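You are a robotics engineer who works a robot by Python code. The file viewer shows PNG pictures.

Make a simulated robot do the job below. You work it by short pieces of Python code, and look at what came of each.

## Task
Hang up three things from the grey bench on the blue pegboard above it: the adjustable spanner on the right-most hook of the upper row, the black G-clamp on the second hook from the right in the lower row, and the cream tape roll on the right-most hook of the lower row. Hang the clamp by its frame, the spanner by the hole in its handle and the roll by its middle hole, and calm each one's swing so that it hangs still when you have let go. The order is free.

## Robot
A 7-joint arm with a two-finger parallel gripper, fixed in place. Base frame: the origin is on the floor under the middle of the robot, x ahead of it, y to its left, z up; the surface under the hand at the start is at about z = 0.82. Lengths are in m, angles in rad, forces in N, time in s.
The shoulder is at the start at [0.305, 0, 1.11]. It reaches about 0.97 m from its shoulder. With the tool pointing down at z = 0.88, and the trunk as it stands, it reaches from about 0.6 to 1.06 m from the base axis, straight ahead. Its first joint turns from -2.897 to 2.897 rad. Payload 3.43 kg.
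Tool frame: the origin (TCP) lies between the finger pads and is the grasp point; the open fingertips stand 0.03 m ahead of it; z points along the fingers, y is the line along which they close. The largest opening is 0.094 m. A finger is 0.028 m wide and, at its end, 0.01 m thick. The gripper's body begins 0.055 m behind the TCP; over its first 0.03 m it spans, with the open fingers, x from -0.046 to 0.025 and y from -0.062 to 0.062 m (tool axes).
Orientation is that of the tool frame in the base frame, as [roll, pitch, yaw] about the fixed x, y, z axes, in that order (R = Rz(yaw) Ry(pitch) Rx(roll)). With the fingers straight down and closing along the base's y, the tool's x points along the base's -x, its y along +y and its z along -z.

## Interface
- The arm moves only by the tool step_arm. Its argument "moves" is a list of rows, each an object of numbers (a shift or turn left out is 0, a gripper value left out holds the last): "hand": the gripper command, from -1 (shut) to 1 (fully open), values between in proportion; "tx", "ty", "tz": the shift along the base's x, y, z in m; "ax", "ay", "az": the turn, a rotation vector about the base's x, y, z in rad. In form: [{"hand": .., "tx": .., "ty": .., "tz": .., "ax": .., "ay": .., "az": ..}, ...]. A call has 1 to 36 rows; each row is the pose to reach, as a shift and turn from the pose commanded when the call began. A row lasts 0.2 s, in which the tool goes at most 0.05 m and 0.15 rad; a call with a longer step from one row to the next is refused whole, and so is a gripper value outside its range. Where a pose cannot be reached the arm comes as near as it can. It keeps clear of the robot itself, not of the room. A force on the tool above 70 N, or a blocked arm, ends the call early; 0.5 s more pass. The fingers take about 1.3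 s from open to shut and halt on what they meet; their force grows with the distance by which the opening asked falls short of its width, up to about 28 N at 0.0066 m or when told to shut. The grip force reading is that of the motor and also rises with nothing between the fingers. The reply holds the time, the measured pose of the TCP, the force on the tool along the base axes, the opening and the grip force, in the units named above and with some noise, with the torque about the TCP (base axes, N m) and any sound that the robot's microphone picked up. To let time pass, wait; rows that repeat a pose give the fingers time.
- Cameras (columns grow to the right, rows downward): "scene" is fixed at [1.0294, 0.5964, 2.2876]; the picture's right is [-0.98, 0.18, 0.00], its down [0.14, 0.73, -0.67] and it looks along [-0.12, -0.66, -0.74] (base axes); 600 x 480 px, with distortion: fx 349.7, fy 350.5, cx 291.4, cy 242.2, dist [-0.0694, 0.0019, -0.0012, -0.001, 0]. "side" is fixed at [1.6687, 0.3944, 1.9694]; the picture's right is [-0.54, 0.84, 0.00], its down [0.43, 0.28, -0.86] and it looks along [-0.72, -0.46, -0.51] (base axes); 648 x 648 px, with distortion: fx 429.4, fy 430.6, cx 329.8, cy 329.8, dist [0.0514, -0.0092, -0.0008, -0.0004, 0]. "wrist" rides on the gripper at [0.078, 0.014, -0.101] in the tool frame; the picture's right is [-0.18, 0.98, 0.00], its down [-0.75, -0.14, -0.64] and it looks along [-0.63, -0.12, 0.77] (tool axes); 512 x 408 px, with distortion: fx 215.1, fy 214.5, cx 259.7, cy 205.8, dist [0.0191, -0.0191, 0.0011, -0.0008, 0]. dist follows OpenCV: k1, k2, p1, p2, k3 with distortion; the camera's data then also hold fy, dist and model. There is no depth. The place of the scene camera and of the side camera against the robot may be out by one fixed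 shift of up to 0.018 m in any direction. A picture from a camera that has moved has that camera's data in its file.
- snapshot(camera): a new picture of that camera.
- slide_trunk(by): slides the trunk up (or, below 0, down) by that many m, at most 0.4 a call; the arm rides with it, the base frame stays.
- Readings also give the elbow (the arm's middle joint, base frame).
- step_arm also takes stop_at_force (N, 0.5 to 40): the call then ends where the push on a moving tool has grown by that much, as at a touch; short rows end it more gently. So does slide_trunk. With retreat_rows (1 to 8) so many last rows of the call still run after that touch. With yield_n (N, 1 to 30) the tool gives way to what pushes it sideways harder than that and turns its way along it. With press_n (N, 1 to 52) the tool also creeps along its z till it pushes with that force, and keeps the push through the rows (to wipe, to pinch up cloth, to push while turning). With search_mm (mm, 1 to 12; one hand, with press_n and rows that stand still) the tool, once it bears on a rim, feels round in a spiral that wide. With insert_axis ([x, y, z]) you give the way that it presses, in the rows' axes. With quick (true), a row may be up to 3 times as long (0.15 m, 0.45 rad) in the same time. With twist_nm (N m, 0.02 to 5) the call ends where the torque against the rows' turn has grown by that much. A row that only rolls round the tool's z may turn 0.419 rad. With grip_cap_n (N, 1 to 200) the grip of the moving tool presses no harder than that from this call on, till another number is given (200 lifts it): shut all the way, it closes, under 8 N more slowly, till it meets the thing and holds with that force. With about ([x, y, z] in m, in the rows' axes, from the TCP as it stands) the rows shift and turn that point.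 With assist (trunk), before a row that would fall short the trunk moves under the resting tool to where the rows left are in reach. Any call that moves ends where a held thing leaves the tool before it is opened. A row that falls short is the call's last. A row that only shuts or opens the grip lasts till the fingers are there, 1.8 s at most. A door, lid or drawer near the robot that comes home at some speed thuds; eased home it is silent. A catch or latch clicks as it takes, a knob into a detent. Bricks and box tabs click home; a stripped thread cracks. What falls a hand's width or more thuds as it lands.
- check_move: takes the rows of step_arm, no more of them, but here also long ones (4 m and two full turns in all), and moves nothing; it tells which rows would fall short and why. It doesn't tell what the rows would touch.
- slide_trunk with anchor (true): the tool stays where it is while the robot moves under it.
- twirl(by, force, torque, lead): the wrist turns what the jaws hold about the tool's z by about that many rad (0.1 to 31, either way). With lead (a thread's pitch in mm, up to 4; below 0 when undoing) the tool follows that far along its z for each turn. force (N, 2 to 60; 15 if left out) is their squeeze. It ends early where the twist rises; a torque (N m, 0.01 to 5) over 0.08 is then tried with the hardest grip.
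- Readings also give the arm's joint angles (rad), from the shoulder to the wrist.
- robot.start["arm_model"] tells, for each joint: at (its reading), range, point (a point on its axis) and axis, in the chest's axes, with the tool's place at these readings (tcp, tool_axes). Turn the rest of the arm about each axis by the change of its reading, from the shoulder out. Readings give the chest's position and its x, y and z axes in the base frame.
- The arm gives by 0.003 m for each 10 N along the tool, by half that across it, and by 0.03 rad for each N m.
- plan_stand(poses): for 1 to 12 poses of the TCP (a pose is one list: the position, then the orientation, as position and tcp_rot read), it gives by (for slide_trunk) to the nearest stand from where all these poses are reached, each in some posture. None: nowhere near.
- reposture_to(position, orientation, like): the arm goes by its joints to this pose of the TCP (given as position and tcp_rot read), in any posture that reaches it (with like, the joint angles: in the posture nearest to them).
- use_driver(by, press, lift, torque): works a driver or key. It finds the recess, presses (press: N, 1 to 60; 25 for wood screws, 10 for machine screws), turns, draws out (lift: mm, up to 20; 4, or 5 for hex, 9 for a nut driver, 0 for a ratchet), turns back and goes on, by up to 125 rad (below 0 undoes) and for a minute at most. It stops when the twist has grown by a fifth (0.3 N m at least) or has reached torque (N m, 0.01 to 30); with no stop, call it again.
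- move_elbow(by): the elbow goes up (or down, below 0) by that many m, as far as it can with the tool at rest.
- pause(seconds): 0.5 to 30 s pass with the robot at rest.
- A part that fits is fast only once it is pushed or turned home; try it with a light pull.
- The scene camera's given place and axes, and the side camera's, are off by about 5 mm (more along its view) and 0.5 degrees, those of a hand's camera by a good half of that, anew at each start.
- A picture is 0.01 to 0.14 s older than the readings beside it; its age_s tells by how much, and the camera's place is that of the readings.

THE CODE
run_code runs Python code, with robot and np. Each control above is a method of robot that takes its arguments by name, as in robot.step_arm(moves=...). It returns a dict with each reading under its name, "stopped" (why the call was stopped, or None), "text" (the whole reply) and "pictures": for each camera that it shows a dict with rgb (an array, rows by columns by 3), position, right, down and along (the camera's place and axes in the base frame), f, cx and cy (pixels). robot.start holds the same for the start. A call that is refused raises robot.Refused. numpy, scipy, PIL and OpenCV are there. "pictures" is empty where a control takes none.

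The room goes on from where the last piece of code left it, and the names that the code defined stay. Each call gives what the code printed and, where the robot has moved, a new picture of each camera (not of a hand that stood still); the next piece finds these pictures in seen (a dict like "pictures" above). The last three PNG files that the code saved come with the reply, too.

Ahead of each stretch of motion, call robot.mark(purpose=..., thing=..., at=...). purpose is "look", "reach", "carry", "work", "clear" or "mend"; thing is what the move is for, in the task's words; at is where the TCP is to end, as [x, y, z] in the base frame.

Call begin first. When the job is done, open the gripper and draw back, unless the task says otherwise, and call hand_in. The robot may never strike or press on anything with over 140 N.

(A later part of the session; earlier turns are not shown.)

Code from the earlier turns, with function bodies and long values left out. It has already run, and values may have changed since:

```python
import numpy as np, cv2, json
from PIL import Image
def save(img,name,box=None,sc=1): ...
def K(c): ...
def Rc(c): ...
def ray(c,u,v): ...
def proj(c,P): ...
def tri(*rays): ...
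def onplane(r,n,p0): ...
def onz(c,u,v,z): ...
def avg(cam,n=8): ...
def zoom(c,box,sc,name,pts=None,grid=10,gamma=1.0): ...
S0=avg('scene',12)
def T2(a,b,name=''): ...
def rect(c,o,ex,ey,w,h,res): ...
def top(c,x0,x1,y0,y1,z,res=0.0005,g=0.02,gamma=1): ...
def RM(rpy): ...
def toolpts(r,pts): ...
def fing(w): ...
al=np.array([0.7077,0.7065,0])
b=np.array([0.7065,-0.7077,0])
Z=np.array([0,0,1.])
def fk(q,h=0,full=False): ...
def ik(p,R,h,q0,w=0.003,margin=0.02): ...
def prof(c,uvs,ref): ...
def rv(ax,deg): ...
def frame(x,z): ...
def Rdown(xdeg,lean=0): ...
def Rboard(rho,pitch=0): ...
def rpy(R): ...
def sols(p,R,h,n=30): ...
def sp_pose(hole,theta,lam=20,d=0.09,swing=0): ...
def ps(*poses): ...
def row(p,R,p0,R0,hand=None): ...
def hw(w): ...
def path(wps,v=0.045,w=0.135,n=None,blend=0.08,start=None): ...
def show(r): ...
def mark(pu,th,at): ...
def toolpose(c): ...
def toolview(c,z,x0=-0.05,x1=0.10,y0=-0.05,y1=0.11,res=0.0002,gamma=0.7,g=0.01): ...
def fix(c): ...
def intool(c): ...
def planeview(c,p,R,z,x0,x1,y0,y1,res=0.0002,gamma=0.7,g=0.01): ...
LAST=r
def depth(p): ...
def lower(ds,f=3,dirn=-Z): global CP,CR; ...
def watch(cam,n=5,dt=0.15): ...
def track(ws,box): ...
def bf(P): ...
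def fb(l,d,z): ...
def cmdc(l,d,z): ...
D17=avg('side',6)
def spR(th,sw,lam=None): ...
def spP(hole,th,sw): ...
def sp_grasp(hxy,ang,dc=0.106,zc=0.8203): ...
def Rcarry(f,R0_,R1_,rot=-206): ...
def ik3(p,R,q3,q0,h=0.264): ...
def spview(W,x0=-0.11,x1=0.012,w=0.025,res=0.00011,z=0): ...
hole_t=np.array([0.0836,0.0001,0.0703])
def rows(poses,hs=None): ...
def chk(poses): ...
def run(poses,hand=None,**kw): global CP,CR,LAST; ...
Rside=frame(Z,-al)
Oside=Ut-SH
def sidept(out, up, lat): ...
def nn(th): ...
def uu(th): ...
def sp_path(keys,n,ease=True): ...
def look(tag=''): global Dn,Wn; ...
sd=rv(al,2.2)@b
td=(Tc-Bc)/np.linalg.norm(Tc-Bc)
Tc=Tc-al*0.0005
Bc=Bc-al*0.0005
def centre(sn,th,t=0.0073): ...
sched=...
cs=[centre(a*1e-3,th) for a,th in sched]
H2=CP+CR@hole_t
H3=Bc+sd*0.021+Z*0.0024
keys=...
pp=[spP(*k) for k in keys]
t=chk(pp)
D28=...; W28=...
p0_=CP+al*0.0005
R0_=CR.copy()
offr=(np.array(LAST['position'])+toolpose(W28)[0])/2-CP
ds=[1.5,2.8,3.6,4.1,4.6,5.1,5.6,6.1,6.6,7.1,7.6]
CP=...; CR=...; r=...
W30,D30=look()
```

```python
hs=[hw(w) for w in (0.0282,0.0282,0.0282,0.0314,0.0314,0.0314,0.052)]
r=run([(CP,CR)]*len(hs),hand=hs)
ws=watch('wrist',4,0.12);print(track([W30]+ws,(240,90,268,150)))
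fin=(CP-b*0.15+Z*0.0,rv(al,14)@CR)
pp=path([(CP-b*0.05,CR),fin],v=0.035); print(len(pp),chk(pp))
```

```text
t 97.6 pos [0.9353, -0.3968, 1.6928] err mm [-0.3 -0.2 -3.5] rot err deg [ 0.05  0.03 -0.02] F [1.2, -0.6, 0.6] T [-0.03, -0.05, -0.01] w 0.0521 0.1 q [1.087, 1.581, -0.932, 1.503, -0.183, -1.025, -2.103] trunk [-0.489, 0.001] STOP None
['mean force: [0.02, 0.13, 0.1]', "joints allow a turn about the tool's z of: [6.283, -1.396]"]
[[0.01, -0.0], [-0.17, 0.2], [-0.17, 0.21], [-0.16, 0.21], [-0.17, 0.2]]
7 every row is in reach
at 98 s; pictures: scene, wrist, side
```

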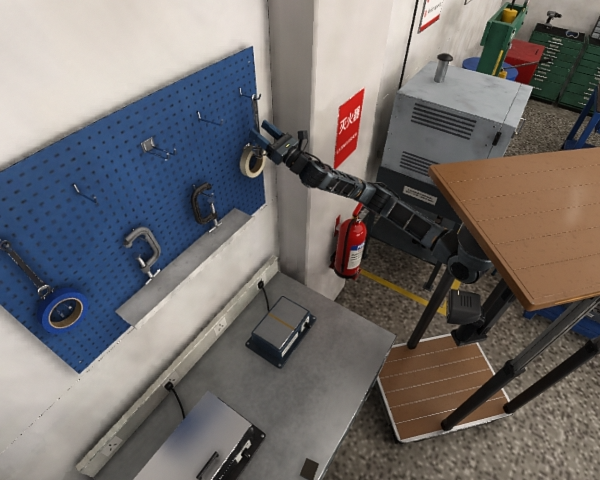

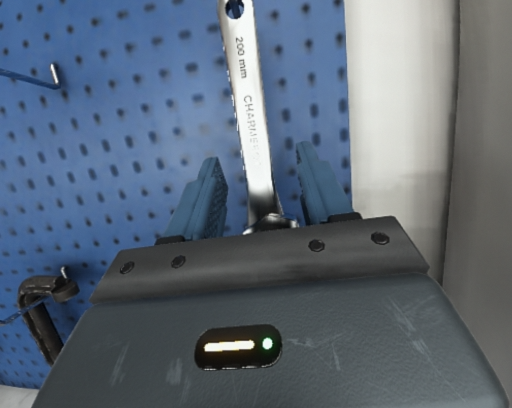

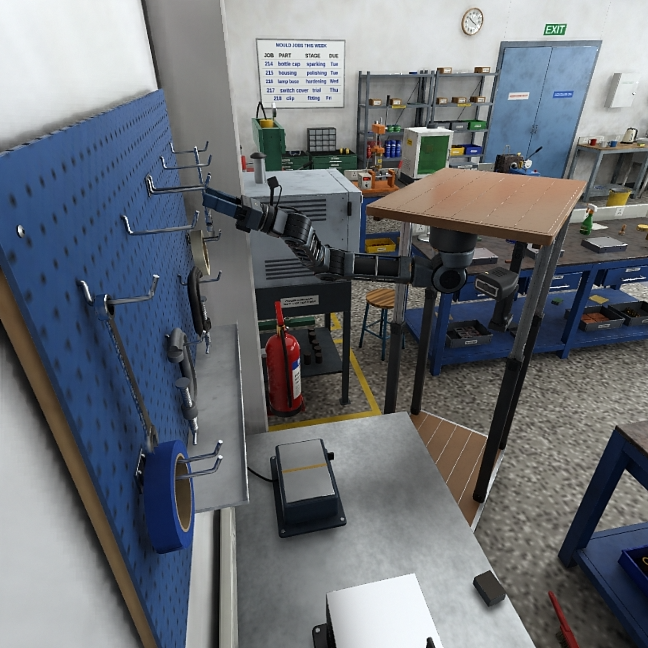

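```python
D31=avg('side',6);S31=avg('scene',6)
mark('clear','adjustable spanner',fin[0])
r=run(pp,hand=1)
ws=watch('wrist',4,0.15);W32=avg('wrist',6);D32=avg('side',8);S32=avg('scene',8)
print('spanner',track(ws,(235,130,290,190)))
print('side: clamp',track([D17,D28,D31,D32],(186,285,214,355)),'spanner',track([D30,D31,D32],(192,143,204,163)))
zoom(W32,(0,0,400,270),3.5,'a.png',grid=0,gamma=0.8)
Image.fromarray(planeview(D32,Oside,Rside,0,-0.33,0.03,-0.1,0.08,res=0.0003,gamma=0.8,g=0.05)).save('b.png')
save(np.hstack([S0['rgb'][:,:400],S32['rgb'][:,:400]]),'c.png',None,2)
```

```text
t 99.4 pos [0.8292, -0.2881, 1.696] err mm [-0.4  2.3 -0.3] rot err deg [ 0.1  -0.12  0.34] F [0.3, -0.3, -0.6] T [0.01, -0.03, 0.01] w 0.0942 0.0 q [1.143, 1.646, -0.817, 1.937, 0.164, -1.592, -2.258] trunk [-0.489, 0.001] STOP None
["joints allow a turn about the tool's z of: [6.109, -0.873]"]
spanner [[-0.01, -0.02], [-0.01, -0.02], [-0.01, -0.01], [-0.01, -0.01]]
side: clamp [[0.03, -0.02], [0.0, -0.02], [0.03, -0.05], [0.03, -0.04]] spanner [[0.0, -0.01], [-0.07, -0.01], [-0.07, -0.02]]
at 99 s; pictures: scene, wrist, side, a.png, b.png, c.png
```

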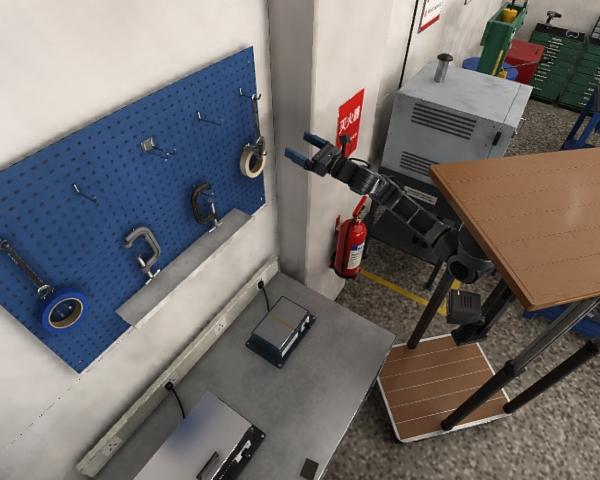

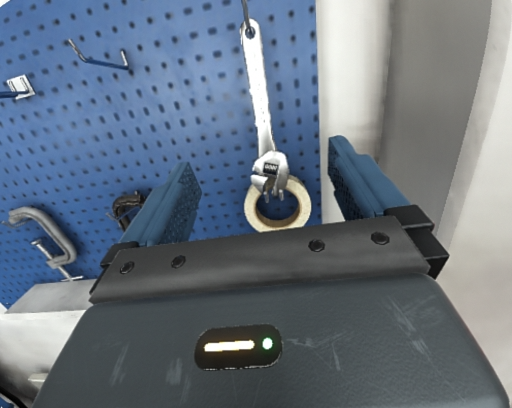

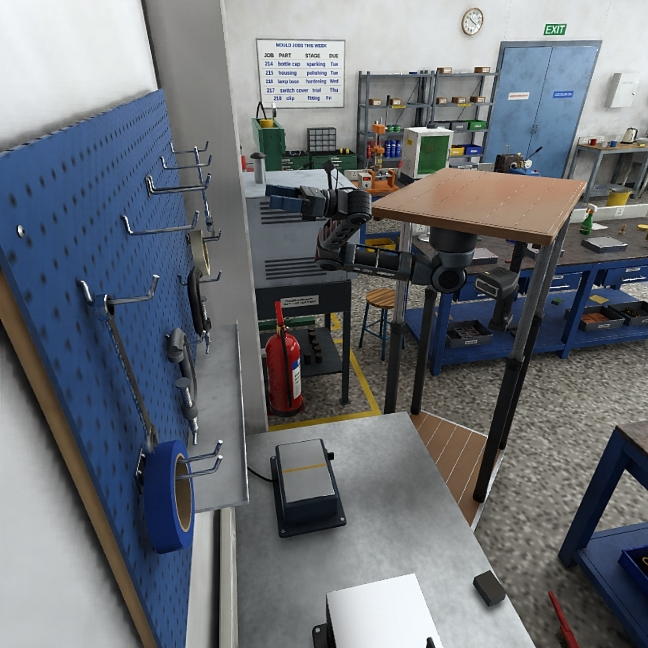

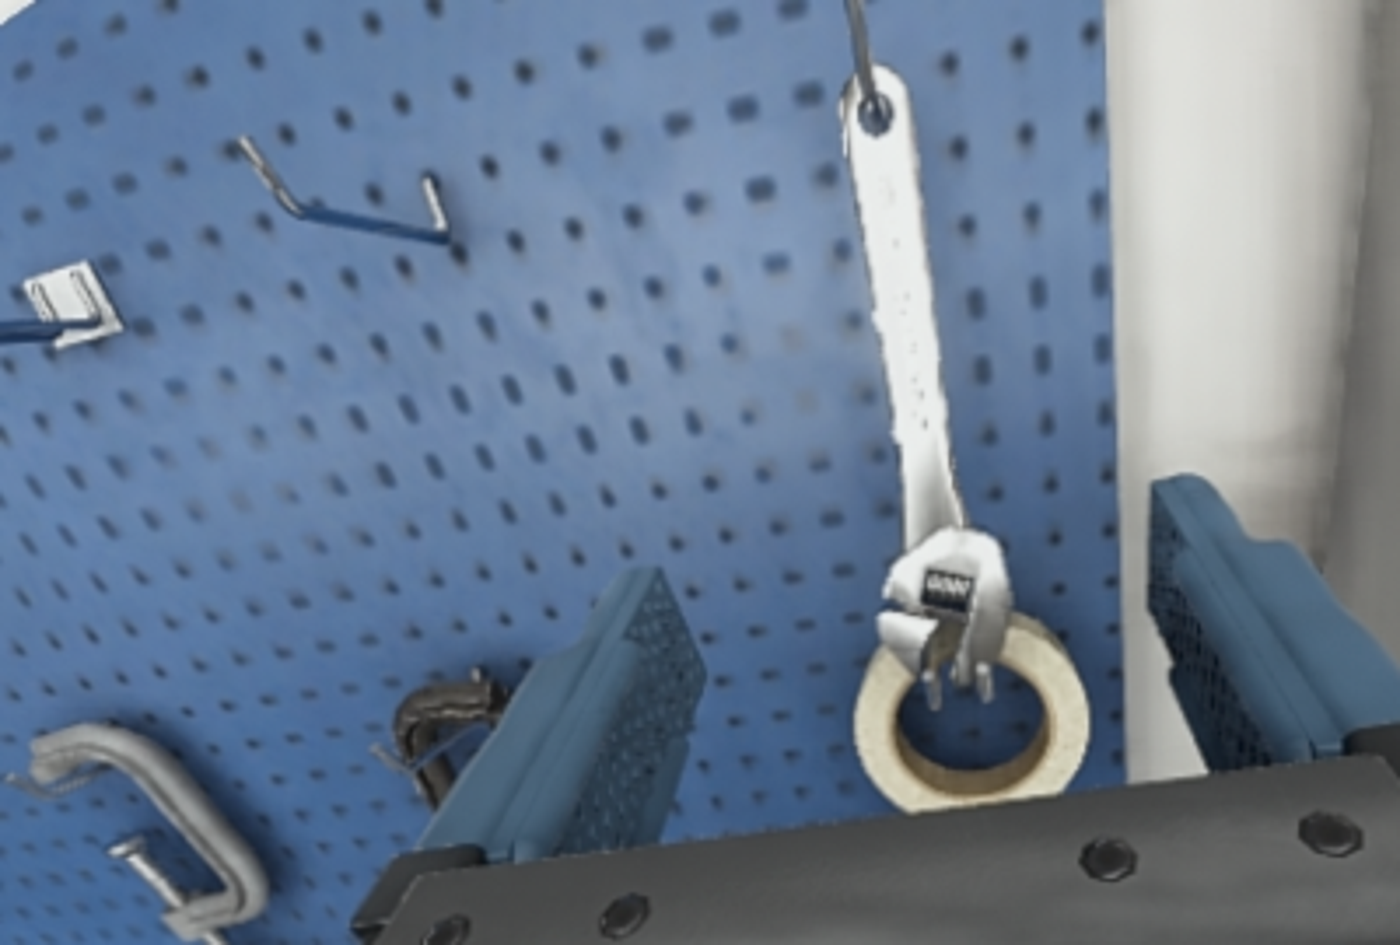

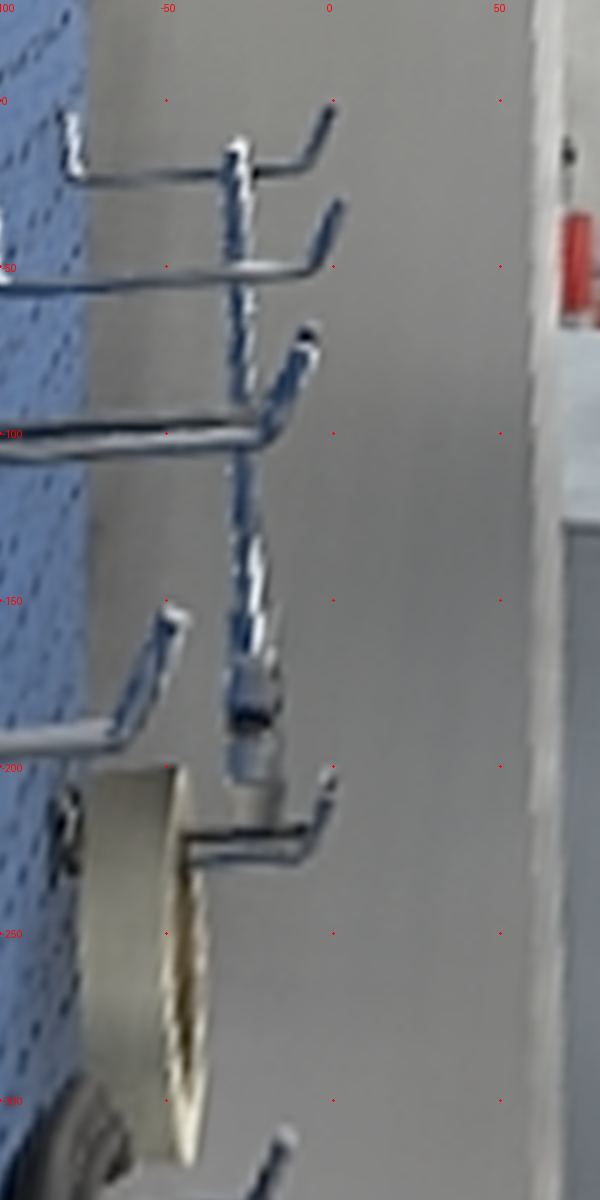

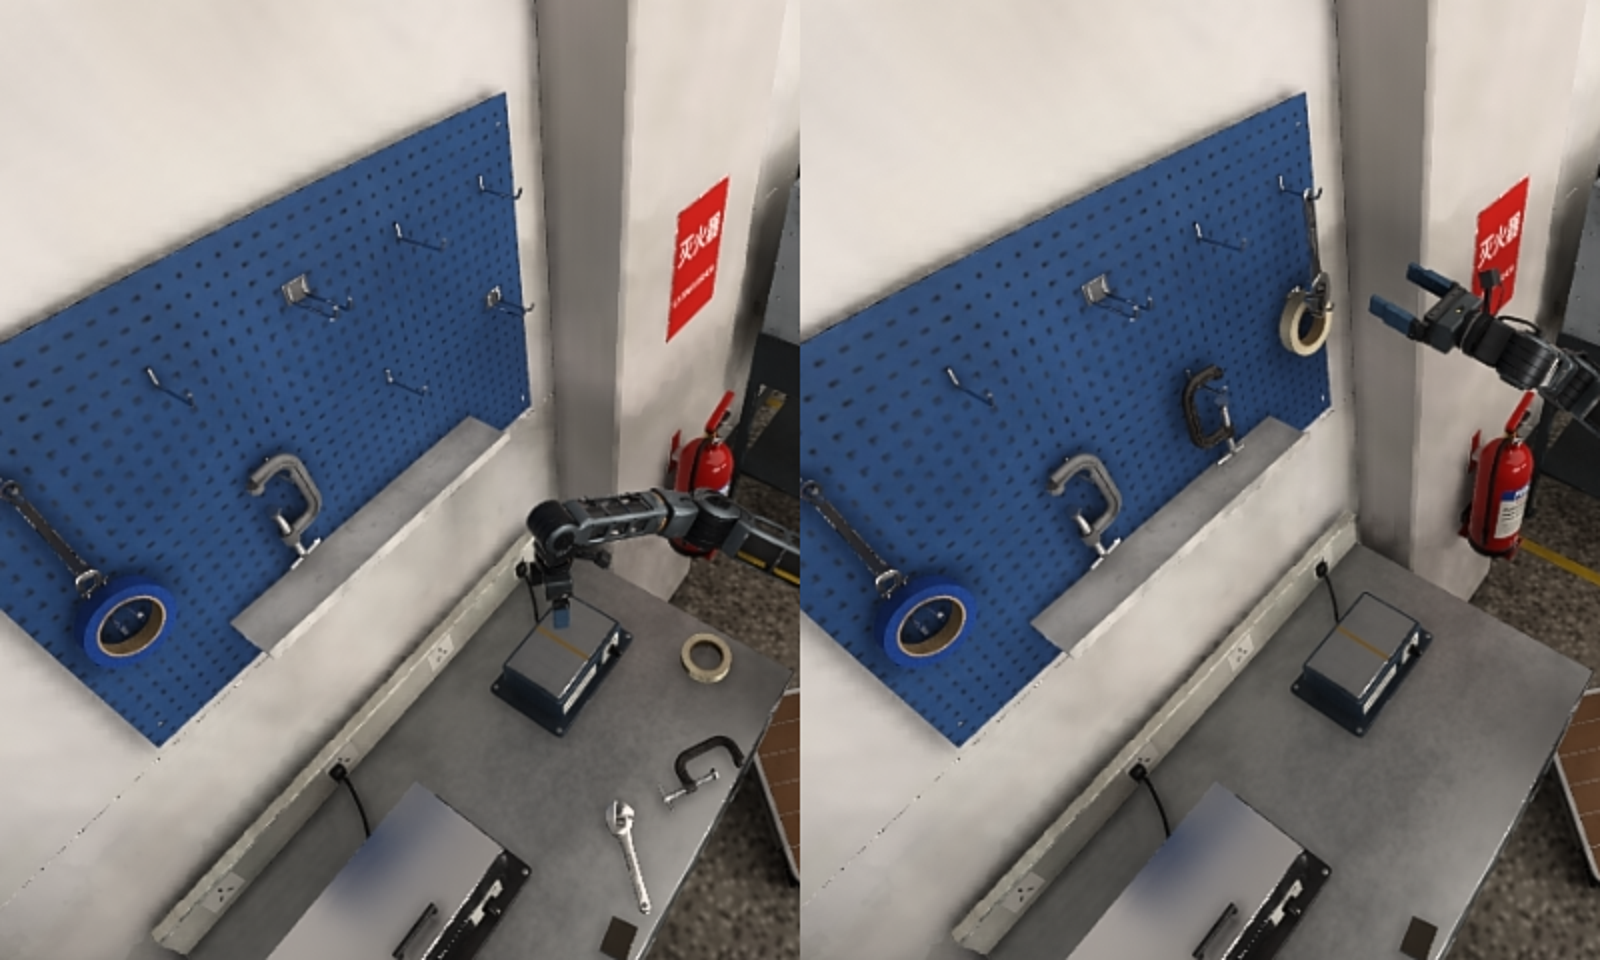

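Request:
hand_in()

```text
Handed in.
```

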